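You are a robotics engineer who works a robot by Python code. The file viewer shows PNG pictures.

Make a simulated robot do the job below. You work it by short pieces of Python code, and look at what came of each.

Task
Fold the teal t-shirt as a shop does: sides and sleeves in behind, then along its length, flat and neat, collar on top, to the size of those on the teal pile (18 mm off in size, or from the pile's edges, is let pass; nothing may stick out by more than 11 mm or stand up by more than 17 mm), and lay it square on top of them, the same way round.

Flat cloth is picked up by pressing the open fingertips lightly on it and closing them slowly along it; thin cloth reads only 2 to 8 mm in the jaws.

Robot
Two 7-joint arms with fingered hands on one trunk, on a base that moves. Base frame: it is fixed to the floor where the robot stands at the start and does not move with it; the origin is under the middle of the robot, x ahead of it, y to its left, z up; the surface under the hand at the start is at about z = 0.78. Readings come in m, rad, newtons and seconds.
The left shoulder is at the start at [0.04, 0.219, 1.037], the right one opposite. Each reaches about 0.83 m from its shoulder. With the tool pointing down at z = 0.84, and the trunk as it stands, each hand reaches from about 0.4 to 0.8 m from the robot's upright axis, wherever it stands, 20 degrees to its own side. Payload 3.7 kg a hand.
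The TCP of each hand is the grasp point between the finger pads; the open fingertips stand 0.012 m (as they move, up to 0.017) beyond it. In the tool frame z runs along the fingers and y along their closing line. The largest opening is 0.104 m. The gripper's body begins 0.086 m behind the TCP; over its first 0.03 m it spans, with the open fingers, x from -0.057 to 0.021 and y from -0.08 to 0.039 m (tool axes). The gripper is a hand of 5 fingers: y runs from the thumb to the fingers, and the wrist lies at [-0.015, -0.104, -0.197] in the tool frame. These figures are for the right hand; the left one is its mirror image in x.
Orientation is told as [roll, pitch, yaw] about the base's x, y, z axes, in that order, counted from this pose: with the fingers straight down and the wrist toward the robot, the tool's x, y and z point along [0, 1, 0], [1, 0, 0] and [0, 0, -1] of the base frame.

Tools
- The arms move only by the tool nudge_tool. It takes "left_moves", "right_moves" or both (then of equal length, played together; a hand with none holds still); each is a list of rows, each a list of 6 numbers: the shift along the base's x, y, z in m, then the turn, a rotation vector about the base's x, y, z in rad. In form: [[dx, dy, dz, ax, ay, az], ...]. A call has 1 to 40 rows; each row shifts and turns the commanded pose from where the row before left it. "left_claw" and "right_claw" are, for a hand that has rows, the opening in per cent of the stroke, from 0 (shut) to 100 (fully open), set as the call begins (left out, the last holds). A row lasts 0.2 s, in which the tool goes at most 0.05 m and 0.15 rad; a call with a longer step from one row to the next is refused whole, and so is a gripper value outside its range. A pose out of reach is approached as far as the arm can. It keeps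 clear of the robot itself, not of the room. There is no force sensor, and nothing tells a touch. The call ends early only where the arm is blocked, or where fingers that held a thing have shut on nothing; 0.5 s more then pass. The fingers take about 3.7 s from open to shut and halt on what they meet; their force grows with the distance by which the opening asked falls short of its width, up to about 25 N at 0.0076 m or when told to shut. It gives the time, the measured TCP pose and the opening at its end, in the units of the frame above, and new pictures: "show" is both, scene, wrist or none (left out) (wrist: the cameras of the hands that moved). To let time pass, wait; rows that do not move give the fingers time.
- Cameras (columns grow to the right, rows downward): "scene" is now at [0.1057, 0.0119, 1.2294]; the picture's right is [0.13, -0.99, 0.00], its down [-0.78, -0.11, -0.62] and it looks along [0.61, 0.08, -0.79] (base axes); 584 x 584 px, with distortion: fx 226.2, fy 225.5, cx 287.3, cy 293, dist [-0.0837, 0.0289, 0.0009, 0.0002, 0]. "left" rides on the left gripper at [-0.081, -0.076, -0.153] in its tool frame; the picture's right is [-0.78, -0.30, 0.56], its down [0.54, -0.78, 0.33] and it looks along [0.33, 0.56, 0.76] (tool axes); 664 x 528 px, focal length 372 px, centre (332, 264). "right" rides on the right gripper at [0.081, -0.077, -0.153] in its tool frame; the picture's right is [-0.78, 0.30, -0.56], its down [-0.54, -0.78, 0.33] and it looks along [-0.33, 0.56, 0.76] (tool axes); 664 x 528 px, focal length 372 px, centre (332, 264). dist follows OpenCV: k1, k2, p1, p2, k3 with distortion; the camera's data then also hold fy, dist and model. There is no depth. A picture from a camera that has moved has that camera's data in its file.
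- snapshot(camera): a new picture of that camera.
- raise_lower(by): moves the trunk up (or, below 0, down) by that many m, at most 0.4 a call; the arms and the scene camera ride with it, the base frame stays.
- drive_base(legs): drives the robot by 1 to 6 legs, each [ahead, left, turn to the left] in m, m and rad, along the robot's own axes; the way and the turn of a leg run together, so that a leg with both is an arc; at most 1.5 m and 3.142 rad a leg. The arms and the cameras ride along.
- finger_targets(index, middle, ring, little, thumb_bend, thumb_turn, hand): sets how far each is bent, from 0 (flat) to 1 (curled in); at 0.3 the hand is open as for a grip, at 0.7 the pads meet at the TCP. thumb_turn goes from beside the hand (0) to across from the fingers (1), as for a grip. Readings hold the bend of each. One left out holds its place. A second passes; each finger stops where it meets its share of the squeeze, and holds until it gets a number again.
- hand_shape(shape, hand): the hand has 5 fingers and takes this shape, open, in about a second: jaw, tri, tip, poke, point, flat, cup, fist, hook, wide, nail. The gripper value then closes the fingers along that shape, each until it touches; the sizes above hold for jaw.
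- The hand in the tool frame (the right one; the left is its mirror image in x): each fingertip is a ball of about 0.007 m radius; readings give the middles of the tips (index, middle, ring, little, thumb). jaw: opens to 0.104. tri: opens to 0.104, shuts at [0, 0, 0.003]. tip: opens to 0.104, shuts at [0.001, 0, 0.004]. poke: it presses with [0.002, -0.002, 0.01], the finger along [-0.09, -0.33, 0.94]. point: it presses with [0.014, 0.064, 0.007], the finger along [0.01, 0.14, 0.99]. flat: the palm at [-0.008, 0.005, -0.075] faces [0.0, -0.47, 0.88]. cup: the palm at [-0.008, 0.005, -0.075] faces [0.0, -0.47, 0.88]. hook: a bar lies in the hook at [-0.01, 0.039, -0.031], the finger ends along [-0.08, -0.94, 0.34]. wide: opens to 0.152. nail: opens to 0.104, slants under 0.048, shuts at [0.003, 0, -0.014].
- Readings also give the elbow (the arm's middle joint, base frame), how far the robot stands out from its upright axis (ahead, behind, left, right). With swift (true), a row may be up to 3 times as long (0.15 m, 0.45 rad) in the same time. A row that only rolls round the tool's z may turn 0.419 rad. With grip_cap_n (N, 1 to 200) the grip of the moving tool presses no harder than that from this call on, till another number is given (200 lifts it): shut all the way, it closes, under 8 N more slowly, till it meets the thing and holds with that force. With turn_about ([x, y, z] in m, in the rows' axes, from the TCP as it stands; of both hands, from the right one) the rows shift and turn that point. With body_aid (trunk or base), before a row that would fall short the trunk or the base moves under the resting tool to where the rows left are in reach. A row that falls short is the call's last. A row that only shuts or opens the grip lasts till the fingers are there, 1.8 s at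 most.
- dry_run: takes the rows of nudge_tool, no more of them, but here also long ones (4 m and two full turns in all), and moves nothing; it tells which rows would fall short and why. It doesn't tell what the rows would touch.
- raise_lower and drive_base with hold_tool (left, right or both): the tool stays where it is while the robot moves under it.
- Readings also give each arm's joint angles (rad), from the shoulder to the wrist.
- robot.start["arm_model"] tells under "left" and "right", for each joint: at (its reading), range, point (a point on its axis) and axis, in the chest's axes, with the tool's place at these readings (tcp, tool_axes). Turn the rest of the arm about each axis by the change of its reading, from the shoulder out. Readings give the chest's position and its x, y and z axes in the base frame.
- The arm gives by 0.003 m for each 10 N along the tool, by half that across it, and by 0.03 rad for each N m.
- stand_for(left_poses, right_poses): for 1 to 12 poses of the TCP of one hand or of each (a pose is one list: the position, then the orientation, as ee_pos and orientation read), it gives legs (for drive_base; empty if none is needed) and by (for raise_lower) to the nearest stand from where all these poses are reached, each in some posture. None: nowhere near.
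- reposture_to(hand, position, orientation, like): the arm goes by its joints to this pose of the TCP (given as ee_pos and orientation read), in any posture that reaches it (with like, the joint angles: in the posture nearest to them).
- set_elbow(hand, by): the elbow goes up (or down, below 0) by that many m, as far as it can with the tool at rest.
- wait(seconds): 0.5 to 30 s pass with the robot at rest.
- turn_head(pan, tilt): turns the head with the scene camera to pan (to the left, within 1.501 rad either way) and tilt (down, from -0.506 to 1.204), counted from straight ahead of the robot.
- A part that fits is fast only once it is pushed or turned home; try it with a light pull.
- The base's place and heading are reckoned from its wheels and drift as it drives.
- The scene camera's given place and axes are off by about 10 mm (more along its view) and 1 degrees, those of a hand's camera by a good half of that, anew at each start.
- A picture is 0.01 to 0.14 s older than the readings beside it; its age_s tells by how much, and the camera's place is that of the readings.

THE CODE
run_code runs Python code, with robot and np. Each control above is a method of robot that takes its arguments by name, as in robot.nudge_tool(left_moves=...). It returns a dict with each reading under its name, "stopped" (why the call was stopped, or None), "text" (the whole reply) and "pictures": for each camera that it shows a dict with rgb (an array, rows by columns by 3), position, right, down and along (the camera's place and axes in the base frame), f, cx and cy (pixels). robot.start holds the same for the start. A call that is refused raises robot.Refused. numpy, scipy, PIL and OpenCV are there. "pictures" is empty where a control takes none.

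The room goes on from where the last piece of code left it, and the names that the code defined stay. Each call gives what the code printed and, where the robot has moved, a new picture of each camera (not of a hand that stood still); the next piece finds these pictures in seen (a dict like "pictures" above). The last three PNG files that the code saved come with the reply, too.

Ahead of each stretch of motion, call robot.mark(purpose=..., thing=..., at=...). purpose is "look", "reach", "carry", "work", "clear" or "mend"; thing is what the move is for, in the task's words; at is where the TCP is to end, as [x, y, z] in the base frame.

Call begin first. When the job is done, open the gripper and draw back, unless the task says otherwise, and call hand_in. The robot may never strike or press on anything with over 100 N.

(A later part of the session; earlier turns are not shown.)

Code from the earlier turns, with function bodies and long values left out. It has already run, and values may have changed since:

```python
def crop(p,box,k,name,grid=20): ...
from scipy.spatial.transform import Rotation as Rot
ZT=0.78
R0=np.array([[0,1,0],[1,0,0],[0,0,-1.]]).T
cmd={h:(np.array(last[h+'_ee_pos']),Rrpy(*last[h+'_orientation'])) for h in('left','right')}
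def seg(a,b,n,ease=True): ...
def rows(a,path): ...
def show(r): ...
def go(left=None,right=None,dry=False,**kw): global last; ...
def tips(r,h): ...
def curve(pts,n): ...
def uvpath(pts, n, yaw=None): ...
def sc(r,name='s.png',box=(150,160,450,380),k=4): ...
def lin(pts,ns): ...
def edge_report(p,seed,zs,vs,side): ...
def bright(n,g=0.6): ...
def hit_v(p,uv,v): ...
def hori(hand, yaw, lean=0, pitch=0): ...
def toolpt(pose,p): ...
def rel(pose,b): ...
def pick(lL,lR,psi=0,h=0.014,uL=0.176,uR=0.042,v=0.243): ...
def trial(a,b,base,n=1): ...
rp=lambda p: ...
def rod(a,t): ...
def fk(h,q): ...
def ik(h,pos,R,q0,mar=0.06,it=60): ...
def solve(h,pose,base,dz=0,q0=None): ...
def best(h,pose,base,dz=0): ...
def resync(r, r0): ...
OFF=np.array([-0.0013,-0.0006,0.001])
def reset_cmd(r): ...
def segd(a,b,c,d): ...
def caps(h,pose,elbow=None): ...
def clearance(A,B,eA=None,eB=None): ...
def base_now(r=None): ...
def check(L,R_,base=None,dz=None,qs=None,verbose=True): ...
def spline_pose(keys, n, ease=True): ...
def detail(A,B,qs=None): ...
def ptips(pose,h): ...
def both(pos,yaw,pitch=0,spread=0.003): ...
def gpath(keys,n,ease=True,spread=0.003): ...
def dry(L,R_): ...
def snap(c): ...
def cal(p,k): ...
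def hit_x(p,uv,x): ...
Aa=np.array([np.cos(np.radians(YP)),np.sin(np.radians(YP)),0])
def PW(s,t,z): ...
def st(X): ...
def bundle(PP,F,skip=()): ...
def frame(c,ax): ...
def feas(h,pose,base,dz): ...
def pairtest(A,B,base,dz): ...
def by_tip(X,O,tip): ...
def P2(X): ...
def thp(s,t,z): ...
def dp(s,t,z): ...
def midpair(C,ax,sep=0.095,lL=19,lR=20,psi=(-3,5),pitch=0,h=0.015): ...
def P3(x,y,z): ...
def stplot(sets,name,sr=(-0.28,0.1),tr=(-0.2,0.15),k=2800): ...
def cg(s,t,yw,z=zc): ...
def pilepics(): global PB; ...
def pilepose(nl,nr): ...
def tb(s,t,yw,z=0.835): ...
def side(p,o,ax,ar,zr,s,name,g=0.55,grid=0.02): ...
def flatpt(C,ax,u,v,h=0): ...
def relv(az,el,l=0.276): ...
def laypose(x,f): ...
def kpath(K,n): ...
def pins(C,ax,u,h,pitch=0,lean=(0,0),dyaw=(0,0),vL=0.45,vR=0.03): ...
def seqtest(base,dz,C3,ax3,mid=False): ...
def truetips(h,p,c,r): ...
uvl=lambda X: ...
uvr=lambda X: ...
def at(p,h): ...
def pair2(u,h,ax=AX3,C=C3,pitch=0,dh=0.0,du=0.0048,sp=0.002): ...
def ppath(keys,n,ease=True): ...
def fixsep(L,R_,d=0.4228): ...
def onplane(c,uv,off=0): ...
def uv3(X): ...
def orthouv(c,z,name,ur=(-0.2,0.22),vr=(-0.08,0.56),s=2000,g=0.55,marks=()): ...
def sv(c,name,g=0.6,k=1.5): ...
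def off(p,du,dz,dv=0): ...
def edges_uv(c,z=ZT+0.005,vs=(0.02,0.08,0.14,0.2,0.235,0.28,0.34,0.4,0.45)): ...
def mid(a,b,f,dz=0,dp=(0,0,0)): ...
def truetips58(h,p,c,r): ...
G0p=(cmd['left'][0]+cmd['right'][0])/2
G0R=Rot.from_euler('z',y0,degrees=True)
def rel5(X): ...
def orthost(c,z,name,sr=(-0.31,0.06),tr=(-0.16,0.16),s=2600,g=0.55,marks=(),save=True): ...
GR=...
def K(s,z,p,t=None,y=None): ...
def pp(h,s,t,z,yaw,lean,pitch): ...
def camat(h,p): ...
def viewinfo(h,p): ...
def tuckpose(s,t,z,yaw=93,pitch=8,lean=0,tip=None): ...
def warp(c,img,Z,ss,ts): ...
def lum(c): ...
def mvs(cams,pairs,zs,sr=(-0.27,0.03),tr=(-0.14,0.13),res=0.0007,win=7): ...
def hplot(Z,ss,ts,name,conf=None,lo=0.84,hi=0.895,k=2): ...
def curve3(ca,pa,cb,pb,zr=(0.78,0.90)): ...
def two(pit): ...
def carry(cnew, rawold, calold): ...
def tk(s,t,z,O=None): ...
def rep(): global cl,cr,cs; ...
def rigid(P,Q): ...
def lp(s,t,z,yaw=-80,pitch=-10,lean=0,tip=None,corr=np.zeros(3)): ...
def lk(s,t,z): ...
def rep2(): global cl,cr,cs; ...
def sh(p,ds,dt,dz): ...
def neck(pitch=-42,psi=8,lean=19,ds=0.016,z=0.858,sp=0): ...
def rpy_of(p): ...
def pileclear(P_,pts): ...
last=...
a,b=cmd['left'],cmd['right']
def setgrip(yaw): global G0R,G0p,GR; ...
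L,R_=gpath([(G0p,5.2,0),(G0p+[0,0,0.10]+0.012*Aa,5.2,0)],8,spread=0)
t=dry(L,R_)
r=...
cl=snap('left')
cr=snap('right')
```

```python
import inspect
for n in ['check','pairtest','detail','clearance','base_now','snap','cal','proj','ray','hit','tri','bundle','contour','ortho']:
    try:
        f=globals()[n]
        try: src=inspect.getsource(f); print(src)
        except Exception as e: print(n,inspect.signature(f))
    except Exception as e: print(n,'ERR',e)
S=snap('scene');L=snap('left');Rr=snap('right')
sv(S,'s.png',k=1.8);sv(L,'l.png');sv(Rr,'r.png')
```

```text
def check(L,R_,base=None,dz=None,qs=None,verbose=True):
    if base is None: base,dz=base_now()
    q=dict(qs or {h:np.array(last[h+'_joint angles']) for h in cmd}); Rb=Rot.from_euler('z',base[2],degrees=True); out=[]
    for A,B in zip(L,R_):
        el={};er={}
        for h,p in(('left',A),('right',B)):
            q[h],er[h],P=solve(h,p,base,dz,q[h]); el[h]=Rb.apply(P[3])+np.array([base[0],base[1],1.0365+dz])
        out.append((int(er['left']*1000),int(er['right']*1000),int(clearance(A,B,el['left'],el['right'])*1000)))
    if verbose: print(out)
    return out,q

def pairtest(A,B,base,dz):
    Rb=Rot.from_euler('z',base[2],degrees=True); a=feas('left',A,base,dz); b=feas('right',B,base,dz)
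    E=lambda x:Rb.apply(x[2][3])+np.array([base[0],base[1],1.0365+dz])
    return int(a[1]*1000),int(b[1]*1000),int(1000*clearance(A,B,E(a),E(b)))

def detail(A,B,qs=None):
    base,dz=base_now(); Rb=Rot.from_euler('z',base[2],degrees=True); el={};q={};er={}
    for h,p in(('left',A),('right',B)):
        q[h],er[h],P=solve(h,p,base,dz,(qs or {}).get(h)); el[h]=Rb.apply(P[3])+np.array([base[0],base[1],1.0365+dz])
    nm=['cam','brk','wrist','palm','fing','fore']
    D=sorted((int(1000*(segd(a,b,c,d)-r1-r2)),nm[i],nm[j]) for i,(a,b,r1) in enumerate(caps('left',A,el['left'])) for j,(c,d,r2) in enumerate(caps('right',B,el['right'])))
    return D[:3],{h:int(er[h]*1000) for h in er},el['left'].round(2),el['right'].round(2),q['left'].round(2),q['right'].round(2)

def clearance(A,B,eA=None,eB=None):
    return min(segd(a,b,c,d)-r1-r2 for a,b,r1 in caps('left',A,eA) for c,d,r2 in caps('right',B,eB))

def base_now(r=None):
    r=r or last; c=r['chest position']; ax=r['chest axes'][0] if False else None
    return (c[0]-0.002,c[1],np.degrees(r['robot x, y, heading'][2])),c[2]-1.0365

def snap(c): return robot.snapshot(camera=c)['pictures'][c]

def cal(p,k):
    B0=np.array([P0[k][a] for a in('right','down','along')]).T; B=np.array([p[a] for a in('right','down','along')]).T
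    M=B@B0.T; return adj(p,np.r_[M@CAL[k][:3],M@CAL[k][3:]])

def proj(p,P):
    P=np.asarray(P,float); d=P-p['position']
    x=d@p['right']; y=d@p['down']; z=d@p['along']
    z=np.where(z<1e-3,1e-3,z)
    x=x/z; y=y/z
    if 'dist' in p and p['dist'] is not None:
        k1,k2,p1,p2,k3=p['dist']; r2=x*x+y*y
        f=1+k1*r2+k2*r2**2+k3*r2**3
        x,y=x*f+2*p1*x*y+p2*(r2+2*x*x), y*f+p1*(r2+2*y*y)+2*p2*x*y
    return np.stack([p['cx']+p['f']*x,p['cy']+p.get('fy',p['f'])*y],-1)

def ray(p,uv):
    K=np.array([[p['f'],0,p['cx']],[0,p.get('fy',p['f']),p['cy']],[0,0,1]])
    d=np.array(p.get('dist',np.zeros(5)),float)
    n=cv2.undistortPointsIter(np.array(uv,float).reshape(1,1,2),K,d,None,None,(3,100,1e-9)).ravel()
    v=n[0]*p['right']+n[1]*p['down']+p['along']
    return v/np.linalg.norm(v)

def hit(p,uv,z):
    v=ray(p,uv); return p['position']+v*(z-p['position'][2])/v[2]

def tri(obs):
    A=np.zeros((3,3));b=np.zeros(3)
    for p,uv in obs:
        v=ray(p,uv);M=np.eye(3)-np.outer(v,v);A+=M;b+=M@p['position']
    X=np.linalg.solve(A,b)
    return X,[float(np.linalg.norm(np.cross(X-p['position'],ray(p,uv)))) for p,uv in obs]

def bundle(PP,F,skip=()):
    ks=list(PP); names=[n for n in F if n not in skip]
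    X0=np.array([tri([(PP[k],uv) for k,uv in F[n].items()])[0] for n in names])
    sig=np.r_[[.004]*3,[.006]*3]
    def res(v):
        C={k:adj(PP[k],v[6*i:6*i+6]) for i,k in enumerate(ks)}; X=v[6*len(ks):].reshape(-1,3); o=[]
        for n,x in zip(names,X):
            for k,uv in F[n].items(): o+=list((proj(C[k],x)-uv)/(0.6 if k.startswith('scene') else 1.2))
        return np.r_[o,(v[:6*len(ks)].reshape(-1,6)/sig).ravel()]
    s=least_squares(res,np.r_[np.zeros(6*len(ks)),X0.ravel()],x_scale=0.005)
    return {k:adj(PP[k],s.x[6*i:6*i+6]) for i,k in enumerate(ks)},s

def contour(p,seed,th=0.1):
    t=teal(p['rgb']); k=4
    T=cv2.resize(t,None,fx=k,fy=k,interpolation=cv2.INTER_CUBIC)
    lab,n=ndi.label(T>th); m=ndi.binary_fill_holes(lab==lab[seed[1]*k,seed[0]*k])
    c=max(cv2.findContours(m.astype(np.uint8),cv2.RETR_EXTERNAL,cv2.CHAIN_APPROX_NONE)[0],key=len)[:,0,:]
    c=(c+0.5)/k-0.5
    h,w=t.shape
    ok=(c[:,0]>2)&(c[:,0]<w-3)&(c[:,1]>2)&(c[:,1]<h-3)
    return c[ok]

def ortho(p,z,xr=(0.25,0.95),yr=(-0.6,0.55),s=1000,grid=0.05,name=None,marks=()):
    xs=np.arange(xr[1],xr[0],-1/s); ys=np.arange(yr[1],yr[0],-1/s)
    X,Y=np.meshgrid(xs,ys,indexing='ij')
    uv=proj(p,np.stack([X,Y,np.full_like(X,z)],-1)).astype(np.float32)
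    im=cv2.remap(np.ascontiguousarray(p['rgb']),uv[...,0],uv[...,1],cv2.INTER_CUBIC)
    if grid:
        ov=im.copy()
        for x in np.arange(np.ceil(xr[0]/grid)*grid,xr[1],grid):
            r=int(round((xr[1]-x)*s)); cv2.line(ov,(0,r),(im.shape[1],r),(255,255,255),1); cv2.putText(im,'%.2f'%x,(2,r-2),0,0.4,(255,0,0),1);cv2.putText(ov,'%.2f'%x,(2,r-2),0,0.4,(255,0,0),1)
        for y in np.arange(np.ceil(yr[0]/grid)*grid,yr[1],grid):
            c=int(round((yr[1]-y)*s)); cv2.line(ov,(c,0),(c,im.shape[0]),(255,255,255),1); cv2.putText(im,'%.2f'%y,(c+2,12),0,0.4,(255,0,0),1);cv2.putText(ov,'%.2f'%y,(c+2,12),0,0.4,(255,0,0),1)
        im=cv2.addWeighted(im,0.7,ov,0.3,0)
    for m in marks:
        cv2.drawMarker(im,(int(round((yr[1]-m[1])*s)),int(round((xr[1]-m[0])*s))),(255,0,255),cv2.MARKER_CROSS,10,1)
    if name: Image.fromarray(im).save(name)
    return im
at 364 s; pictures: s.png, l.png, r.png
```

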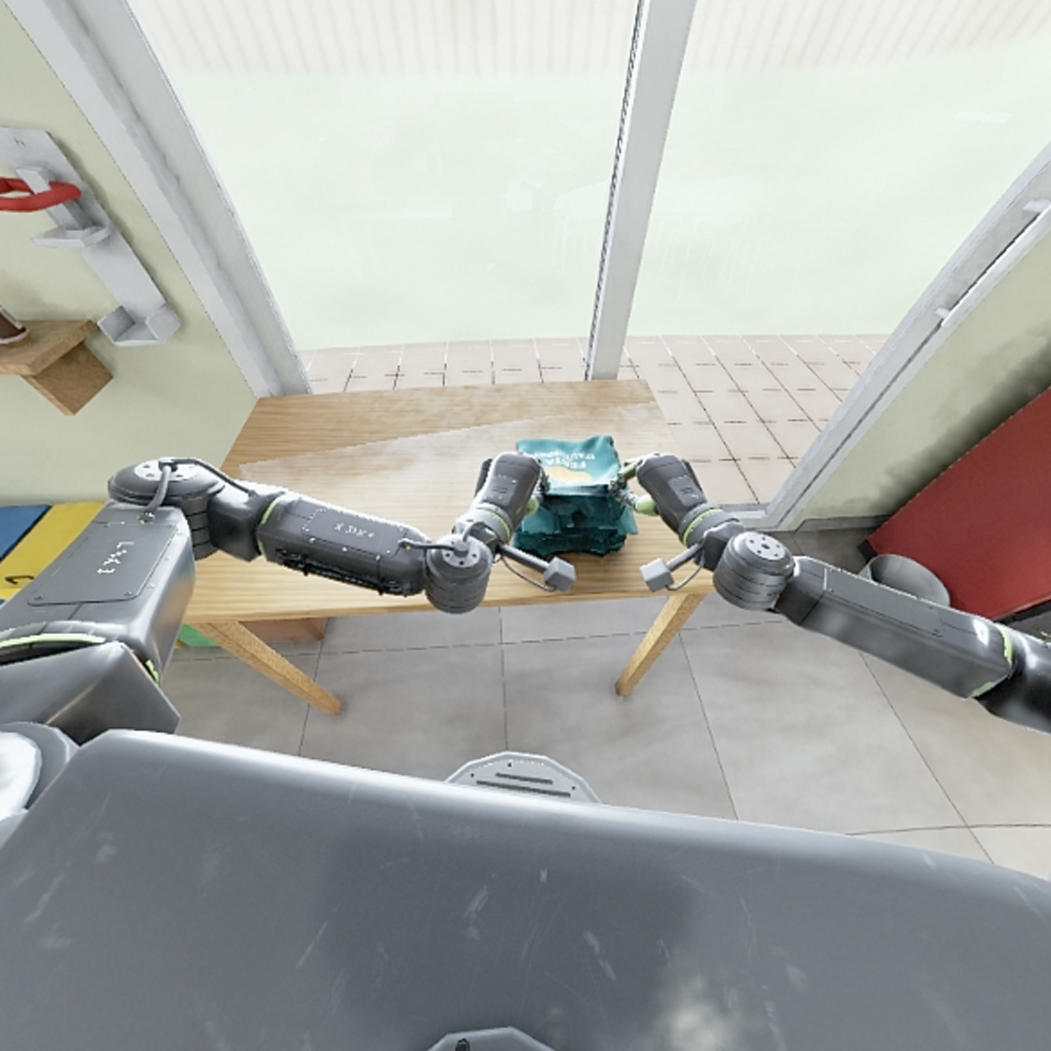

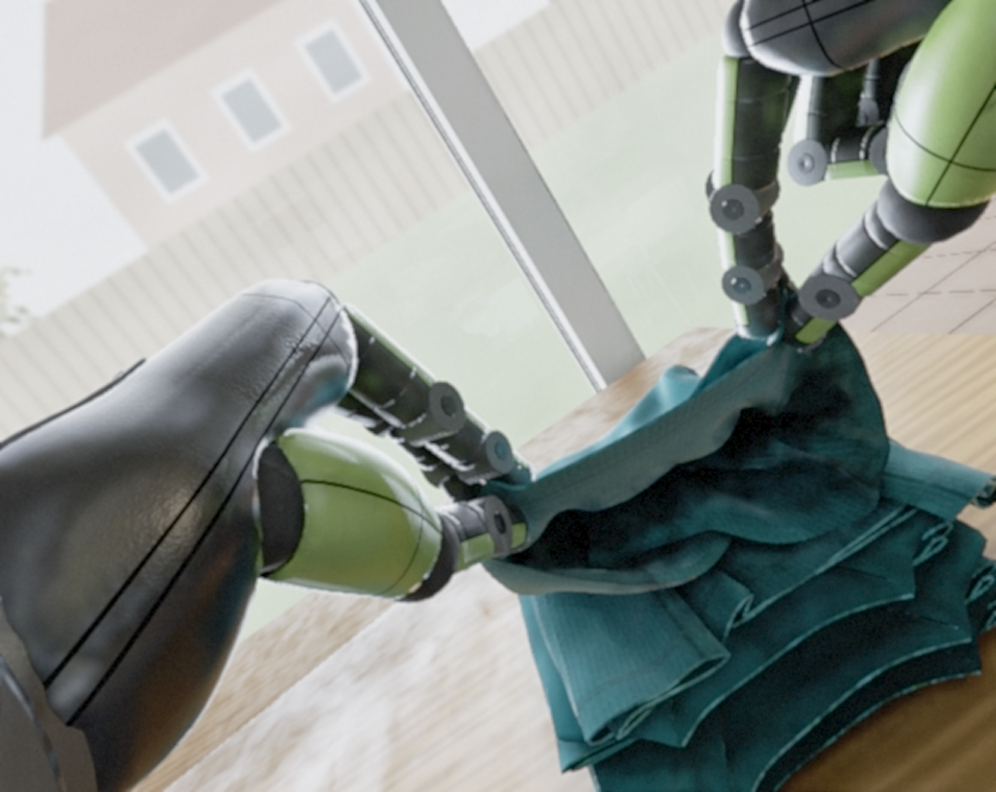

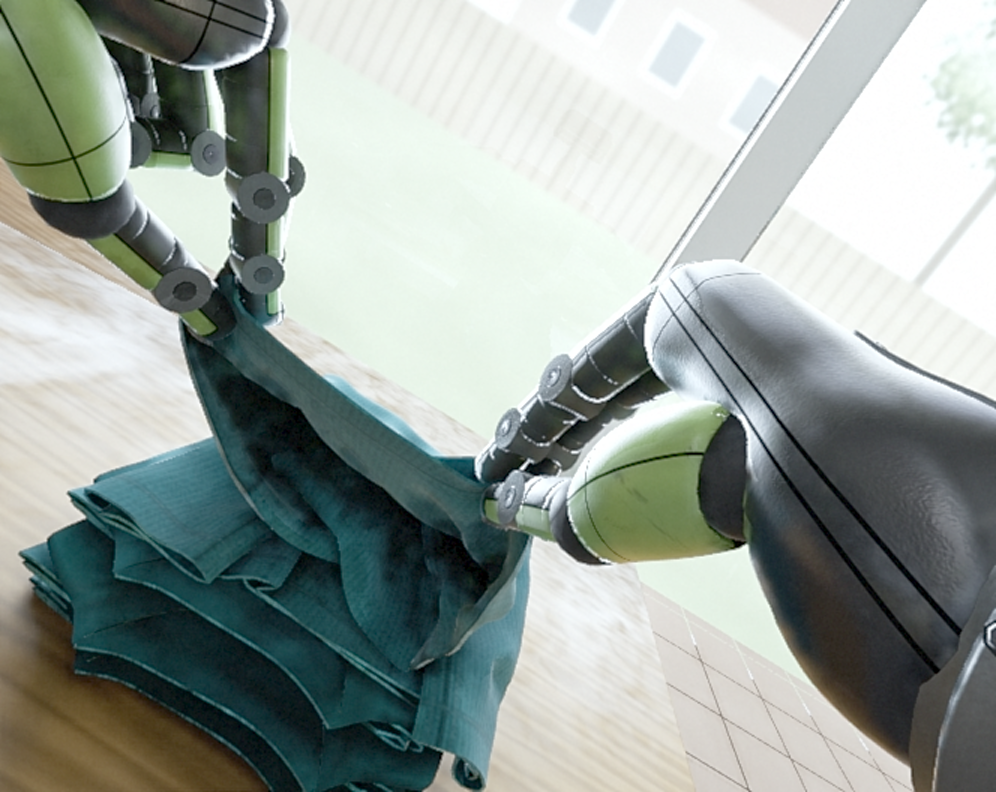

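```python
cen=(cmd['left'][0]+cmd['right'][0])/2; print(st(cen),cen,st(G0p),G0p)
t0=st(cen)[1]
def KK(s,z,p,t=t0,y=5.2): return (PW(s,t,0)*[1,1,0]+[0,0,z],y,p)
keys=[(cen,5.2,0),KK(-0.175,1.08,-6),KK(-0.165,1.20,-16),KK(-0.22,1.33,-26),KK(-0.255,1.39,-30)]
Lp,Rp=gpath(keys,22,spread=0)
print(np.abs(np.array(rows(cmd['left'],Lp))).max(0))
o,q=check(Lp,Rp); print(dry(Lp,Rp))
```

```text
[-0.23280468  0.00051992] [ 0.42210633 -0.35318191  0.953     ] [-0.24480468  0.00051992] [ 0.41015571 -0.3542695   0.853     ]
[1.22411528e-02 1.11403218e-03 2.63504987e-02 3.75307515e-03
 4.12393532e-02 1.11022598e-16]
[(0, 0, 58), (0, 0, 58), (0, 0, 58), (0, 0, 58), (0, 0, 58), (0, 0, 58), (0, 0, 58), (0, 0, 58), (0, 0, 58), (0, 0, 58), (0, 0, 58), (0, 0, 58), (0, 0, 58), (0, 0, 58), (0, 0, 58), (0, 0, 58), (0, 0, 58), (0, 3, 58), (0, 5, 58), (0, 8, 58), (0, 10, 58), (0, 12, 58)]
every row is in reach
at 364 s; pictures: scene
```

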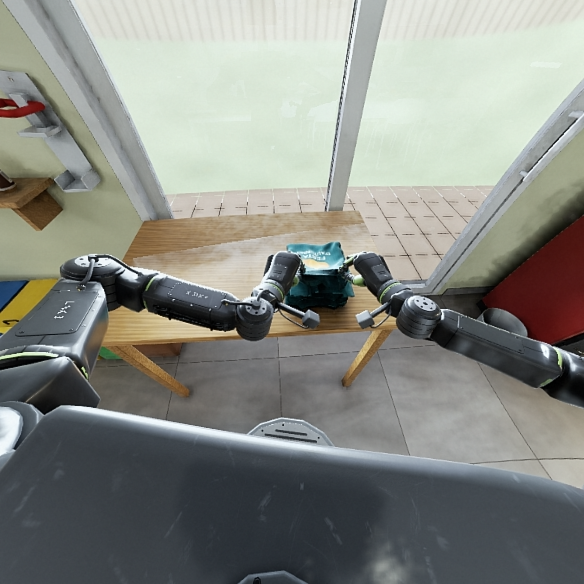

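```python
keys=[(cen,5.2,0),KK(-0.175,1.08,-8),KK(-0.165,1.20,-20),KK(-0.22,1.33,-32),KK(-0.25,1.39,-37)]
Lp,Rp=gpath(keys,24,spread=0)
o,q=check(Lp,Rp); d=dry(Lp,Rp); print(d)
if 'every row' in d:
    robot.mark(purpose='mend',thing='teal t-shirt',at=[float(x) for x in keys[-1][0]])
    r=go(Lp,Rp)
    S=snap('scene');L=snap('left');Rr=snap('right')
    sv(S,'s.png',k=1.8);sv(L,'l.png',k=1.2);sv(Rr,'r.png',k=1.2)
```

```text
[(0, 0, 58), (0, 0, 58), (0, 0, 58), (0, 0, 58), (0, 0, 58), (0, 0, 58), (0, 0, 58), (0, 0, 58), (0, 0, 58), (0, 0, 58), (0, 0, 58), (0, 0, 58), (0, 0, 58), (0, 0, 58), (0, 0, 58), (0, 0, 58), (0, 0, 58), (0, 0, 58), (0, 0, 58), (0, 0, 58), (0, 0, 58), (0, 0, 58), (0, 0, 58), (0, 0, 58)]
every row is in reach
t 369.1 stopped None
left [ 0.3998 -0.2931  1.3916] err mm [-1.  -0.6  1.1] rot [0.001 0.004 0.001] gap 0.0 bend [0.7, 0.71, 1.0, 1.0, 0.7, 1.0]
right [ 0.4068 -0.4168  1.3911] err mm [-2.3  0.2  1.6] rot [0.004 0.004 0.003] gap 0.0 bend [0.71, 0.7, 1.0, 1.0, 0.7, 1.0]
at 370 s; pictures: scene, right, left, s.png, l.png, r.png
```

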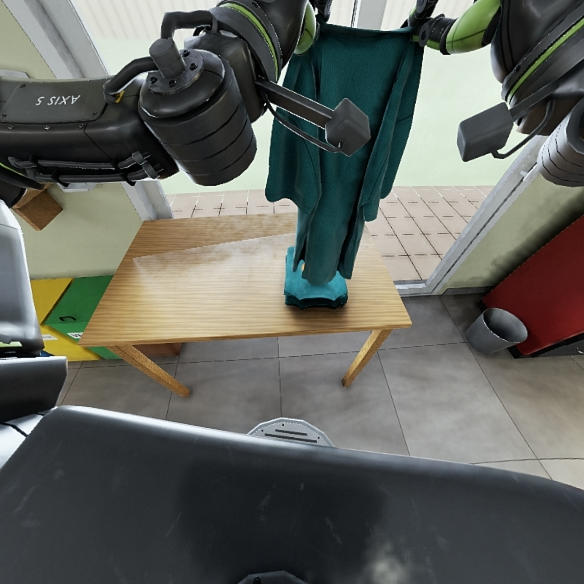

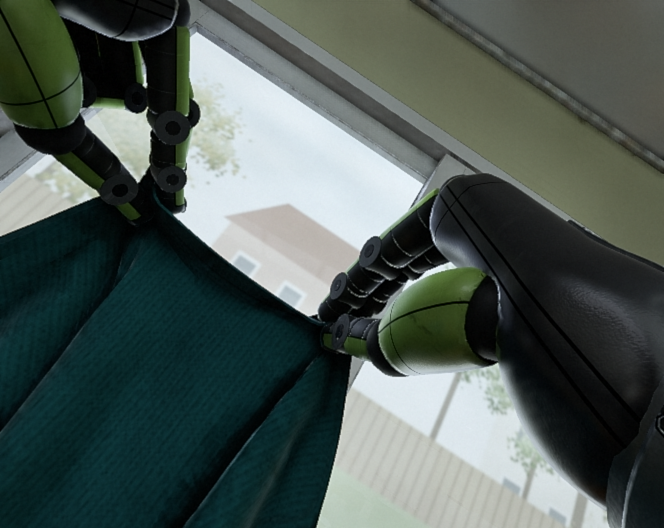

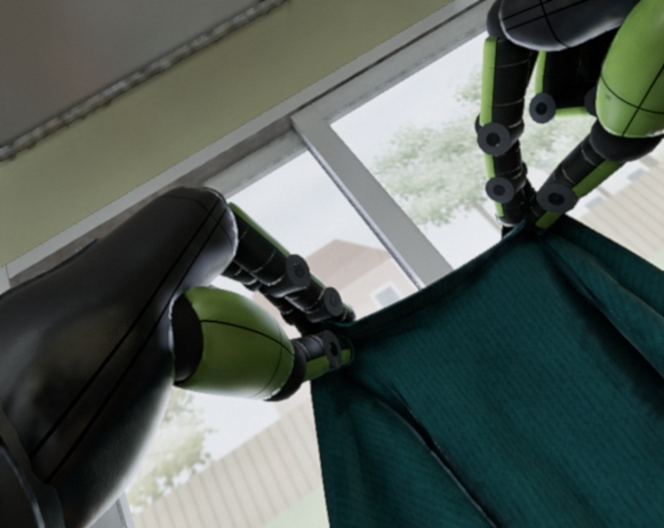

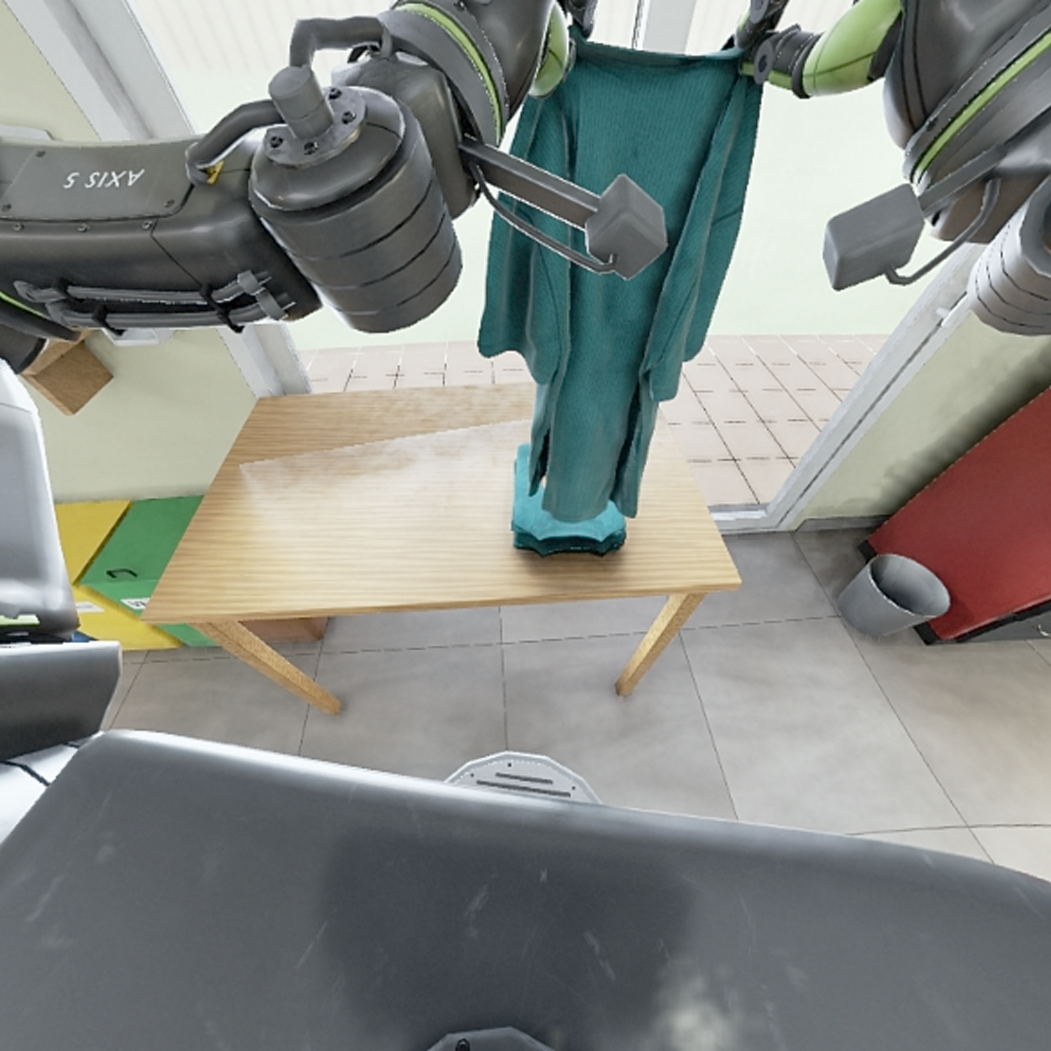

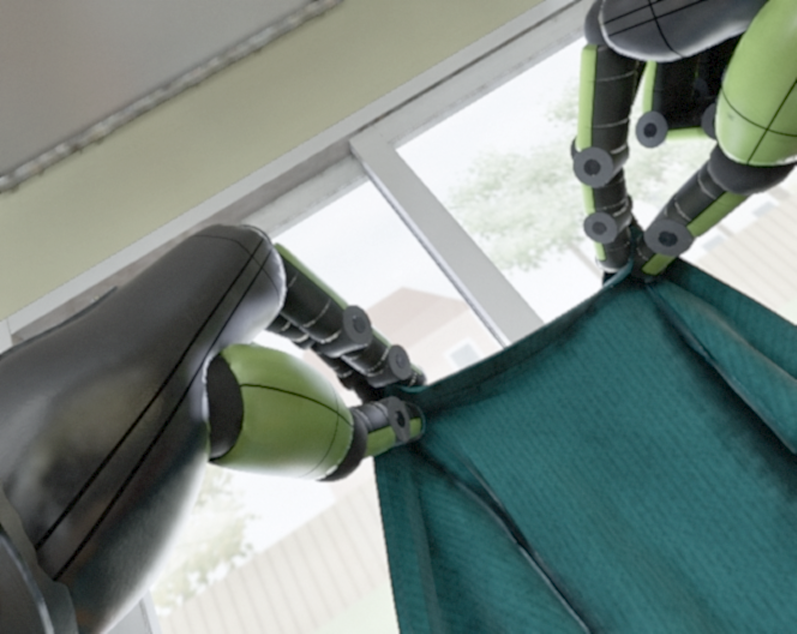

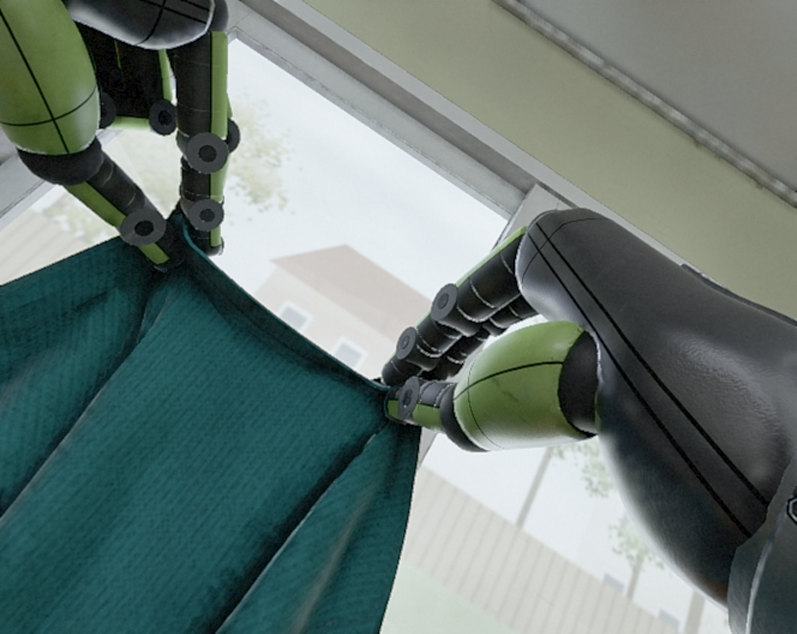

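```python
print(OFF,ZT,R0)
print(base_now())
c=cal(S,'scene'); orthost(c,0.845,'o.png',s=1800)
H0=np.array([0.319,0.045]); AX=8.7
def LP(u,v,z): a=np.radians(AX); return np.array([H0[0]+v*np.cos(a)-u*np.sin(a),H0[1]+v*np.sin(a)+u*np.cos(a),z])
for base,dz,ks in [((-0.11,0.0,3),0.055,[(-0.02,1.30,-30),(0.02,1.25,-24),(0.14,1.13,-5),(0.25,1.0,10)]),((0.09,0.02,5),0.055,[(0.45,1.0,10),(0.48,0.88,30),(0.49,0.80,42),(0.51,0.80,42)]),((0.09,0.02,5),0.0,[(0.49,0.80,42),(0.51,0.80,42),(0.49,0.8,60)])]:
    for v,z,p in ks:
        A,B=both(LP(0,v,z),AX,p,0); print(base,dz,v,z,p,pairtest(A,B,base,dz))
```

```text
[-0.0013 -0.0006  0.001 ] 0.78 [[ 0.  1.  0.]
 [ 1.  0.  0.]
 [ 0.  0. -1.]]
((-0.0857, -0.2915, np.float64(-3.3804509912718568)), 0.1451)
(-0.11, 0.0, 3) 0.055 -0.02 1.3 -30 (0, 0, 58)
(-0.11, 0.0, 3) 0.055 0.02 1.25 -24 (0, 0, 58)
(-0.11, 0.0, 3) 0.055 0.14 1.13 -5 (0, 0, 58)
(-0.11, 0.0, 3) 0.055 0.25 1.0 10 (0, 0, 58)
(0.09, 0.02, 5) 0.055 0.45 1.0 10 (0, 0, 58)
(0.09, 0.02, 5) 0.055 0.48 0.88 30 (0, 0, 58)
(0.09, 0.02, 5) 0.055 0.49 0.8 42 (0, 5, 58)
(0.09, 0.02, 5) 0.055 0.51 0.8 42 (1, 21, 58)
(0.09, 0.02, 5) 0.0 0.49 0.8 42 (0, 0, 58)
(0.09, 0.02, 5) 0.0 0.51 0.8 42 (0, 15, 58)
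(0.09, 0.02, 5) 0.0 0.49 0.8 60 (24, 44, 58)
at 370 s; pictures: o.png
```

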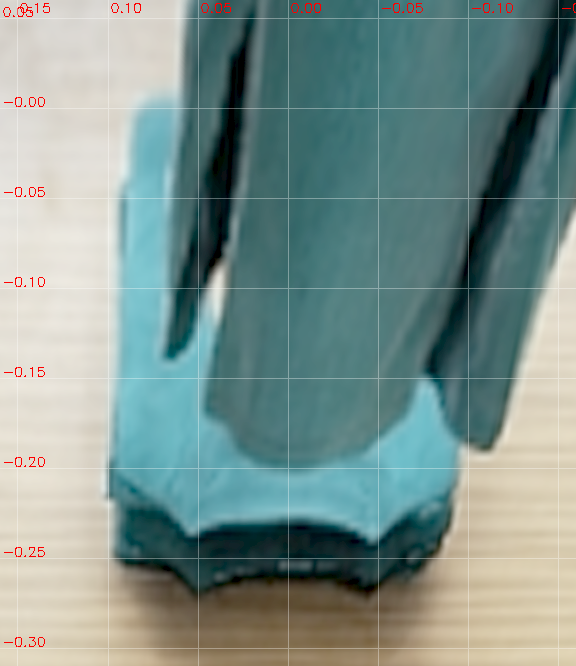

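```python
def legto(x,y,hd):
    x0,y0,h0=last['robot x, y, heading']; h1=np.radians(hd); m=(h0+h1)/2; d=np.array([x-x0,y-y0]); dh=h1-h0
    k=1 if abs(dh)<1e-4 else (dh/2)/np.sin(dh/2)
    return [float(k*(d[0]*np.cos(m)+d[1]*np.sin(m))),float(k*(-d[0]*np.sin(m)+d[1]*np.cos(m))),float(dh)]
H0=np.array([0.31,0.045])
lg=legto(-0.11,0.0,3); print(lg)
robot.mark(purpose='mend',thing='teal t-shirt',at=[0.38,-0.01,1.39])
r=robot.drive_base(legs=[lg]); last=r; reset_cmd(r); show(r); print(r['robot x, y, heading'],r['stands out'])
S=snap('scene'); sv(S,'s.png',k=1.8)
```

```text
[-0.02757591988996297, 0.2897597882415393, 0.11135987755982989]
t 372.6 stopped None
left [0.368  0.0507 1.3912] err mm [-1.3 -0.6  1. ] rot [0. 0. 0.] gap 0.0 bend [0.7, 0.71, 1.0, 1.0, 0.7, 1.0]
right [ 0.3904 -0.0714  1.391 ] err mm [-1.3 -0.6  1. ] rot [0. 0. 0.] gap 0.0 bend [0.71, 0.7, 1.0, 1.0, 0.7, 1.0]
[-0.109, -0.0088, 0.066] [0.52, 0.33, 0.44, 0.53]
at 373 s; pictures: scene, right, left, s.png
```

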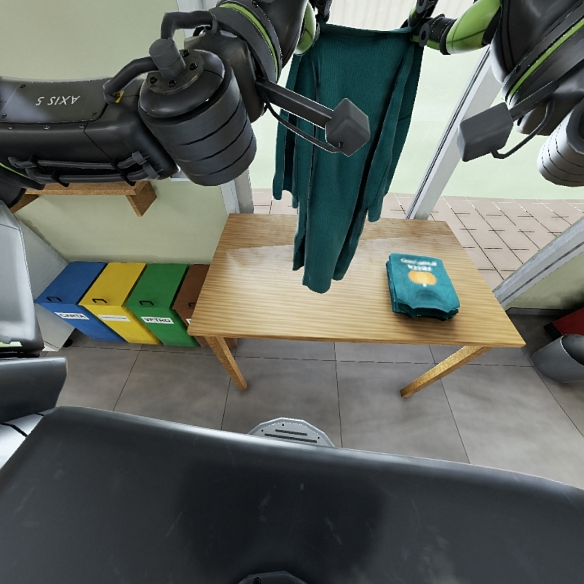

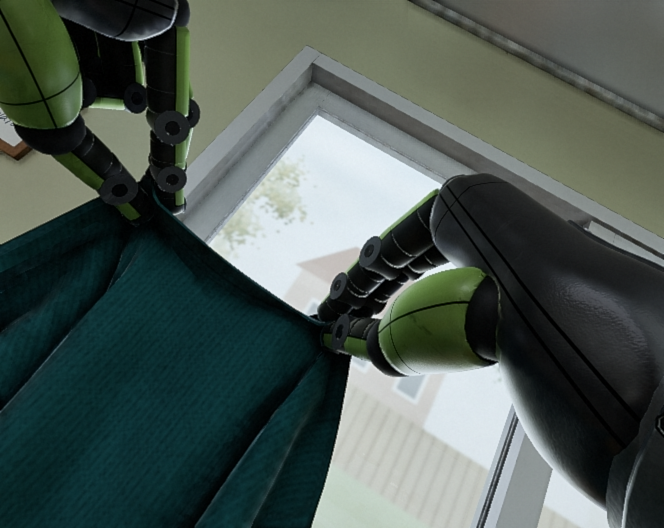

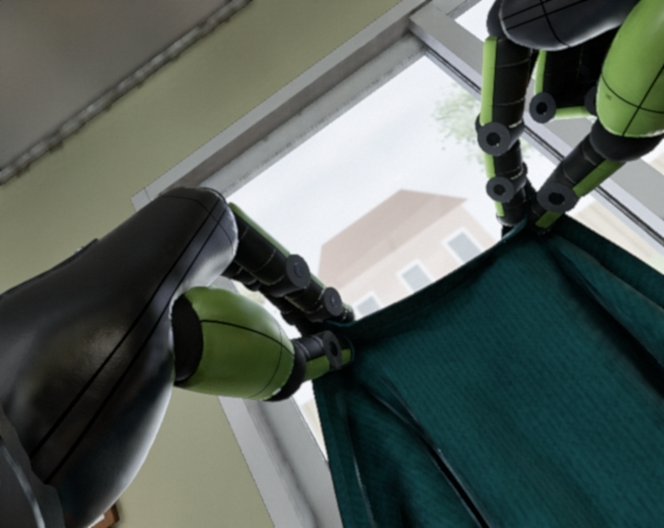

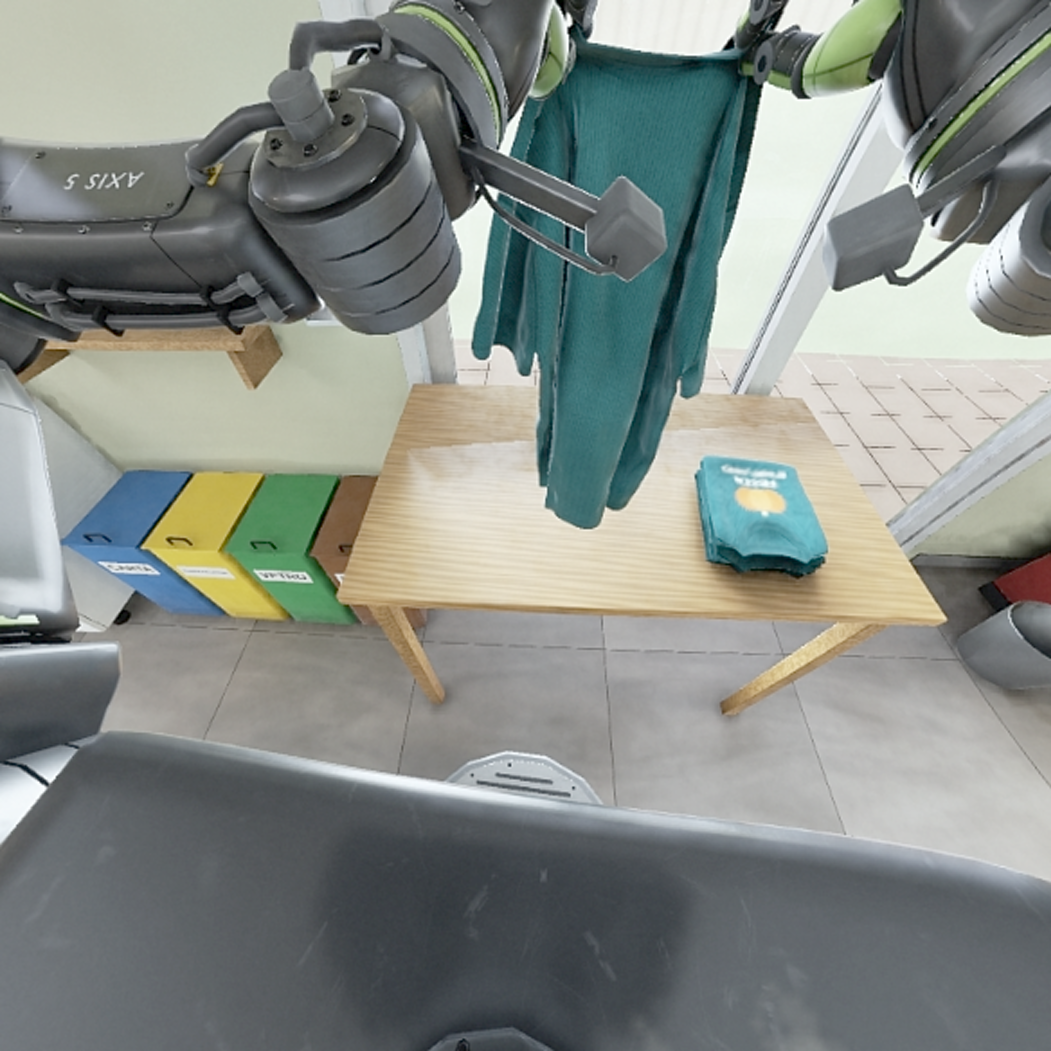

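```python
cen=(cmd['left'][0]+cmd['right'][0])/2
Rn=cmd['left'][1]*GR['left'][1].inv(); e=Rn.as_euler('ZYX',degrees=True); print(cen,e,np.linalg.norm(cmd['left'][0]-cmd['right'][0]))
keys=[(cen,e[0],e[1]),(LP(0,-0.005,1.325),AX,-31),(LP(0,0.015,1.26),AX,-24),(LP(0,0.13,1.14),AX,-5),(LP(0,0.26,1.03),AX,14)]
Lp,Rp=gpath(keys,22,spread=0)
print(np.abs(np.array(rows(cmd['left'],Lp))).max(0),np.abs(np.array(rows(cmd['right'],Rp))).max(0))
o,q=check(Lp,Rp); d=dry(Lp,Rp); print(d)
if 'every row' in d:
    robot.mark(purpose='mend',thing='teal t-shirt',at=[float(x) for x in LP(0,0.495,0.80)])
    r=go(Lp,Rp)
    S=snap('scene'); sv(S,'s.png',k=1.8)
```

```text
[ 0.3805  -0.00975  1.3901 ] [ 12.16659767 -36.69908722   0.07001108] 0.12413786690611373
[0.02265104 0.01150568 0.02840174 0.00899486 0.0587817  0.01326582] [0.02267686 0.01124458 0.02822658 0.00899486 0.0587817  0.01383493]
[(0, 4, 58), (0, 13, 58), (0, 22, 58), (10, 30, 58), (24, 36, 58), (34, 38, 58), (38, 37, 58), (37, 34, 58), (31, 31, 58), (19, 30, 58), (1, 30, 58), (0, 29, 58), (0, 29, 58), (0, 29, 58), (0, 28, 58), (0, 27, 58), (0, 25, 58), (0, 23, 58), (0, 21, 58), (0, 18, 58), (0, 16, 58), (0, 14, 58)]
left hand would fall short: row 5, 6, 7 (row 5: joint 4 at its end (1 is at the shoulder); short by 0.013 m and 0.017 rad; another posture of the arm reaches the last pose; with body_aid the robot looks for a place from  | right hand would fall short: row 2, 3, 4, 5 (row 2: joint 1, 3, 5 at its end (1 is at the shoulder); short by 0.009 m and 0.017 rad; another posture of the arm reaches the last pose; with body_aid the robot looks for a p
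at 376 s; pictures: scene
```

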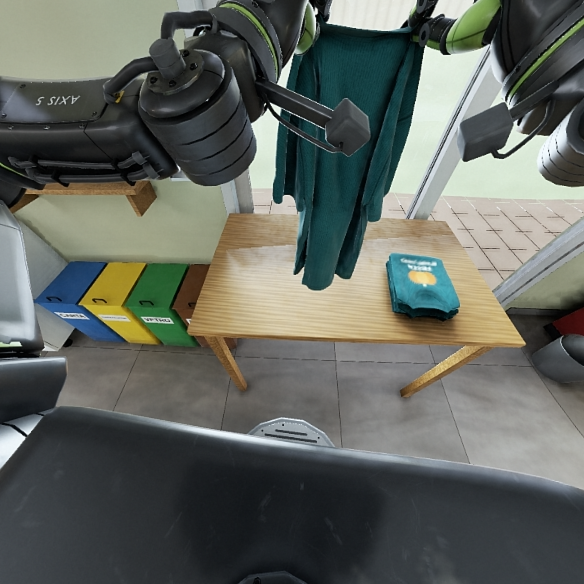

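```python
print(last['left_joint angles'],last['right_joint angles'])
for h in('left','right'): print([j['range'] for j in robot.start['arm_model'][h]['joints']] if 'joints' in robot.start['arm_model'][h] else robot.start['arm_model'][h].keys())
for v0,z0,p0,v1,z1,p1 in [(0.035,1.31,-33,0.045,1.26,-28),(0.035,1.31,-37,0.045,1.26,-34),(0.02,1.29,-37,0.03,1.24,-32),(0.03,1.30,-25,0.035,1.25,-15),(0.05,1.30,-32,0.05,1.25,-24)]:
    keys=[(cen,e[0],e[1]),(LP(0,v0,z0),AX,p0),(LP(0,v1,z1),AX,p1),(LP(0,0.13,1.13),AX,-8),(LP(0,0.26,1.02),AX,14)]
    Lp,Rp=gpath(keys,22,spread=0); o,q=check(Lp,Rp,verbose=False); print(v0,p0,np.array(o)[:,:2].max(0),q['right'].round(2),dry(Lp,Rp)[:420])
```

```text
[2.005, 0.597, -1.408, 2.21, 0.131, -1.384, 1.407] [2.705, 0.878, -2.321, 2.185, 2.869, 0.712, -0.838]
dict_keys(['at', 'range', 'point', 'axis', 'slides', 'tcp', 'tool_axes'])
dict_keys(['at', 'range', 'point', 'axis', 'slides', 'tcp', 'tool_axes'])
0.035 -33 [14 22] [ 1.97  0.22 -2.51  1.31  2.8   0.24 -0.22] right hand would fall short: row 3, 4, 5 (row 3: joint 3, 5 at its end (1 is at the shoulder); short by 0.01 m and 0.017 rad; another posture of the arm reaches the last pose; with body_aid the robot looks for a place fr
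0.035 -37 [15 23] [ 1.97  0.22 -2.51  1.31  2.8   0.24 -0.22] right hand would fall short: row 3, 4, 13 (row 3: joint 3, 5 at its end (1 is at the shoulder); short by 0.009 m and 0.017 rad; another posture of the arm reaches the last pose; with body_aid the robot looks for a place 
0.02 -37 [33 23] [ 1.97  0.22 -2.51  1.31  2.8   0.24 -0.22] left hand would fall short: row 5, 6, 7 (row 5: joint 4 at its end (1 is at the shoulder); short by 0.005 m and 0.0 rad; another posture of the arm reaches the last pose; with body_aid the robot looks for a place from wh | right hand would fall short: row 3, 4, 12, 13, 15 (row 3: joint 3, 5 at its end (1 is at the shoulder); short by 0.005 m and 0.0 rad; another posture of the arm reaches the last pose; with body_aid
0.03 -25 [11 47] [ 1.97  0.22 -2.51  1.31  2.8   0.24 -0.22] right hand would fall short: row 3, 4, 5, 6, 7, 8 (row 3: joint 3, 5 at its end (1 is at the shoulder); short by 0.017 m and 0.035 rad; another posture of the arm reaches the last pose; with body_aid the robot looks for 
0.05 -32 [ 8 25] [ 1.97  0.22 -2.51  1.31  2.8   0.24 -0.22] right hand would fall short: row 4, 5, 7, 8 (row 4: joint 3, 5 at its end (1 is at the shoulder); short by 0.02 m and 0.035 rad; another posture of the arm reaches the last pose; with body_aid the robot looks for a place
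at 379 s; pictures: scene
```

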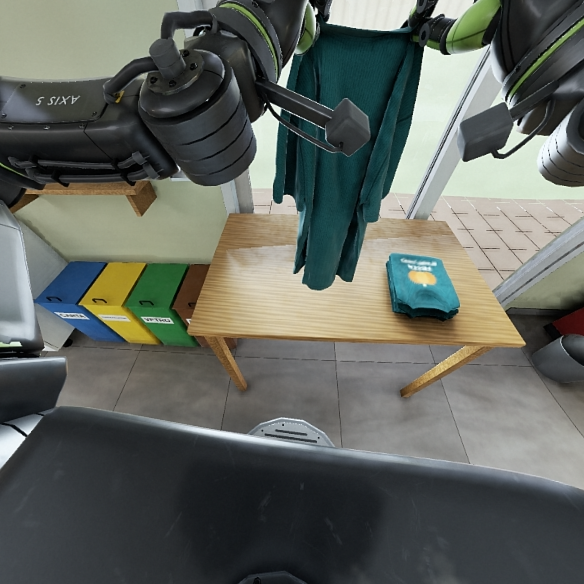

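```python
print(np.round(robot.start['arm_model']['right']['range'],2).tolist(),np.round(robot.start['arm_model']['left']['range'],2).tolist(),last['right_elbow'],last['left_elbow'])
def tst(keys,n=22):
    Lp,Rp=gpath(keys,n,spread=0); o,q=check(Lp,Rp,verbose=False); print(np.array(o)[:,:2].max(0),q['right'].round(2),dry(Lp,Rp)[:200]); return Lp,Rp
for u0,v0,y0,p0,p1,p2 in [(-0.06,0.06,12,-34,-26,-10),(-0.05,0.05,12,-37,-32,-16),(-0.05,0.05,17,-34,-26,-10),(-0.08,0.04,12,-37,-32,-16),(-0.03,0.06,17,-37,-32,-16)]:
    keys=[(cen,e[0],e[1]),(LP(u0,v0,1.31),y0,p0),(LP(u0,v0,1.25),y0,p1),(LP(u0*0.6,0.13,1.13),y0-1,p2),(LP(u0*0.3,0.26,1.02),AX+1,10)]
    tst(keys)
```

```text
[[-1.15, 2.97], [-0.4, 2.57], [-2.57, 2.57], [0.03, 2.51], [-2.86, 2.86], [-2.01, 2.01], [-3.0, 3.0]] [[-1.15, 2.97], [-0.4, 2.57], [-2.57, 2.57], [0.03, 2.51], [-2.86, 2.86], [-2.01, 2.01], [-3.0, 3.0]] [0.0592, -0.45, 1.37] [0.147, 0.392, 1.3]
[0 5] [ 1.97  0.26 -2.51  1.37  2.8   0.33 -0.29] every row is in reach
[0 3] [ 1.97  0.26 -2.51  1.37  2.8   0.33 -0.29] every row is in reach
[0 3] [ 1.97  0.26 -2.51  1.37  2.8   0.33 -0.29] every row is in reach
[0 1] [ 1.97  0.27 -2.51  1.37  2.8   0.33 -0.3 ] every row is in reach
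[0 4] [ 1.97  0.24 -2.51  1.36  2.8   0.33 -0.28] every row is in reach
at 379 s; pictures: scene
```

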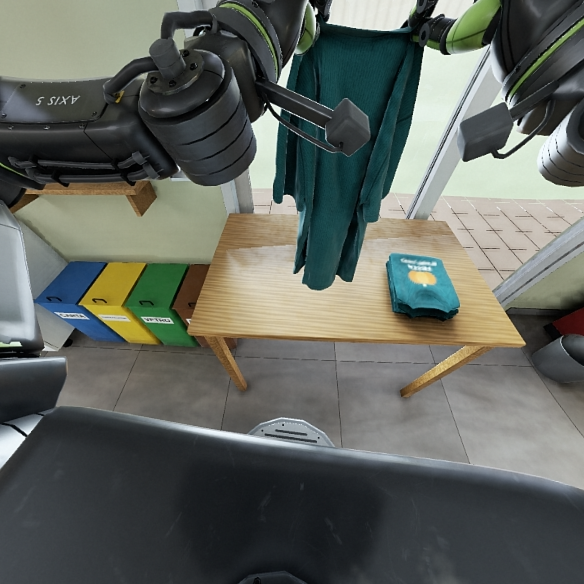

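```python
lg=legto(-0.165,0.04,3.8); print(lg)
robot.mark(purpose='mend',thing='teal t-shirt',at=[float(x) for x in LP(0,0.495,0.80)])
r=robot.drive_base(legs=[lg]); last=r; reset_cmd(r); print(r['robot x, y, heading'],r['stopped'])
cen=(cmd['left'][0]+cmd['right'][0])/2
e=(cmd['left'][1]*GR['left'][1].inv()).as_euler('ZYX',degrees=True); print(cen,e)
def uvL(X): a=np.radians(AX); d=np.array(X)[...,:2]-H0; return np.stack([-d[...,0]*np.sin(a)+d[...,1]*np.cos(a),d[...,0]*np.cos(a)+d[...,1]*np.sin(a)],-1)
u0,v0=uvL(cen); print(u0,v0)
keys=[(cen,e[0],e[1]),(LP(u0+0.008,v0-0.008,1.31),12,-37),(LP(u0+0.008,v0-0.004,1.25),12,-32),(LP(u0*0.4,0.085,1.13),11,-16),(LP(0,0.20,1.03),AX+1,8)]
Lp,Rp=gpath(keys,20,spread=0); d=dry(Lp,Rp); print(d)
if 'every row' in d:
    r=go(Lp,Rp); print(r['right_joint angles'],r['right_elbow'])
S=snap('scene'); sv(S,'s.png',k=1.8)
```

```text
[-0.052651165884921344, 0.052395560678196916, 0.00032251157578451484]
[-0.1732, 0.0427, 0.068] None
[0.3206 0.0387 1.3912] [ 1.21926781e+01 -3.68201194e+01  1.30844974e-02]
-0.007830876181515223 0.009525092032614564
every row is in reach
t 385.1 stopped None
left [0.4983 0.1343 1.0295] err mm [-0.3 -2.7  0.2] rot [-0.001 -0.004 -0.   ] gap 0.0 bend [0.7, 0.71, 1.0, 1.0, 0.7, 1.0]
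right [0.5166 0.0112 1.031 ] err mm [-0.2 -2.3  0.3] rot [ 0.004  0.004 -0.003] gap 0.0 bend [0.71, 0.7, 1.0, 1.0, 0.7, 1.0]
[1.963, 0.449, -2.393, 1.48, 2.875, 0.333, -0.548] [0.166, -0.282, 1.2799]
at 385 s; pictures: scene, right, left, s.png
```

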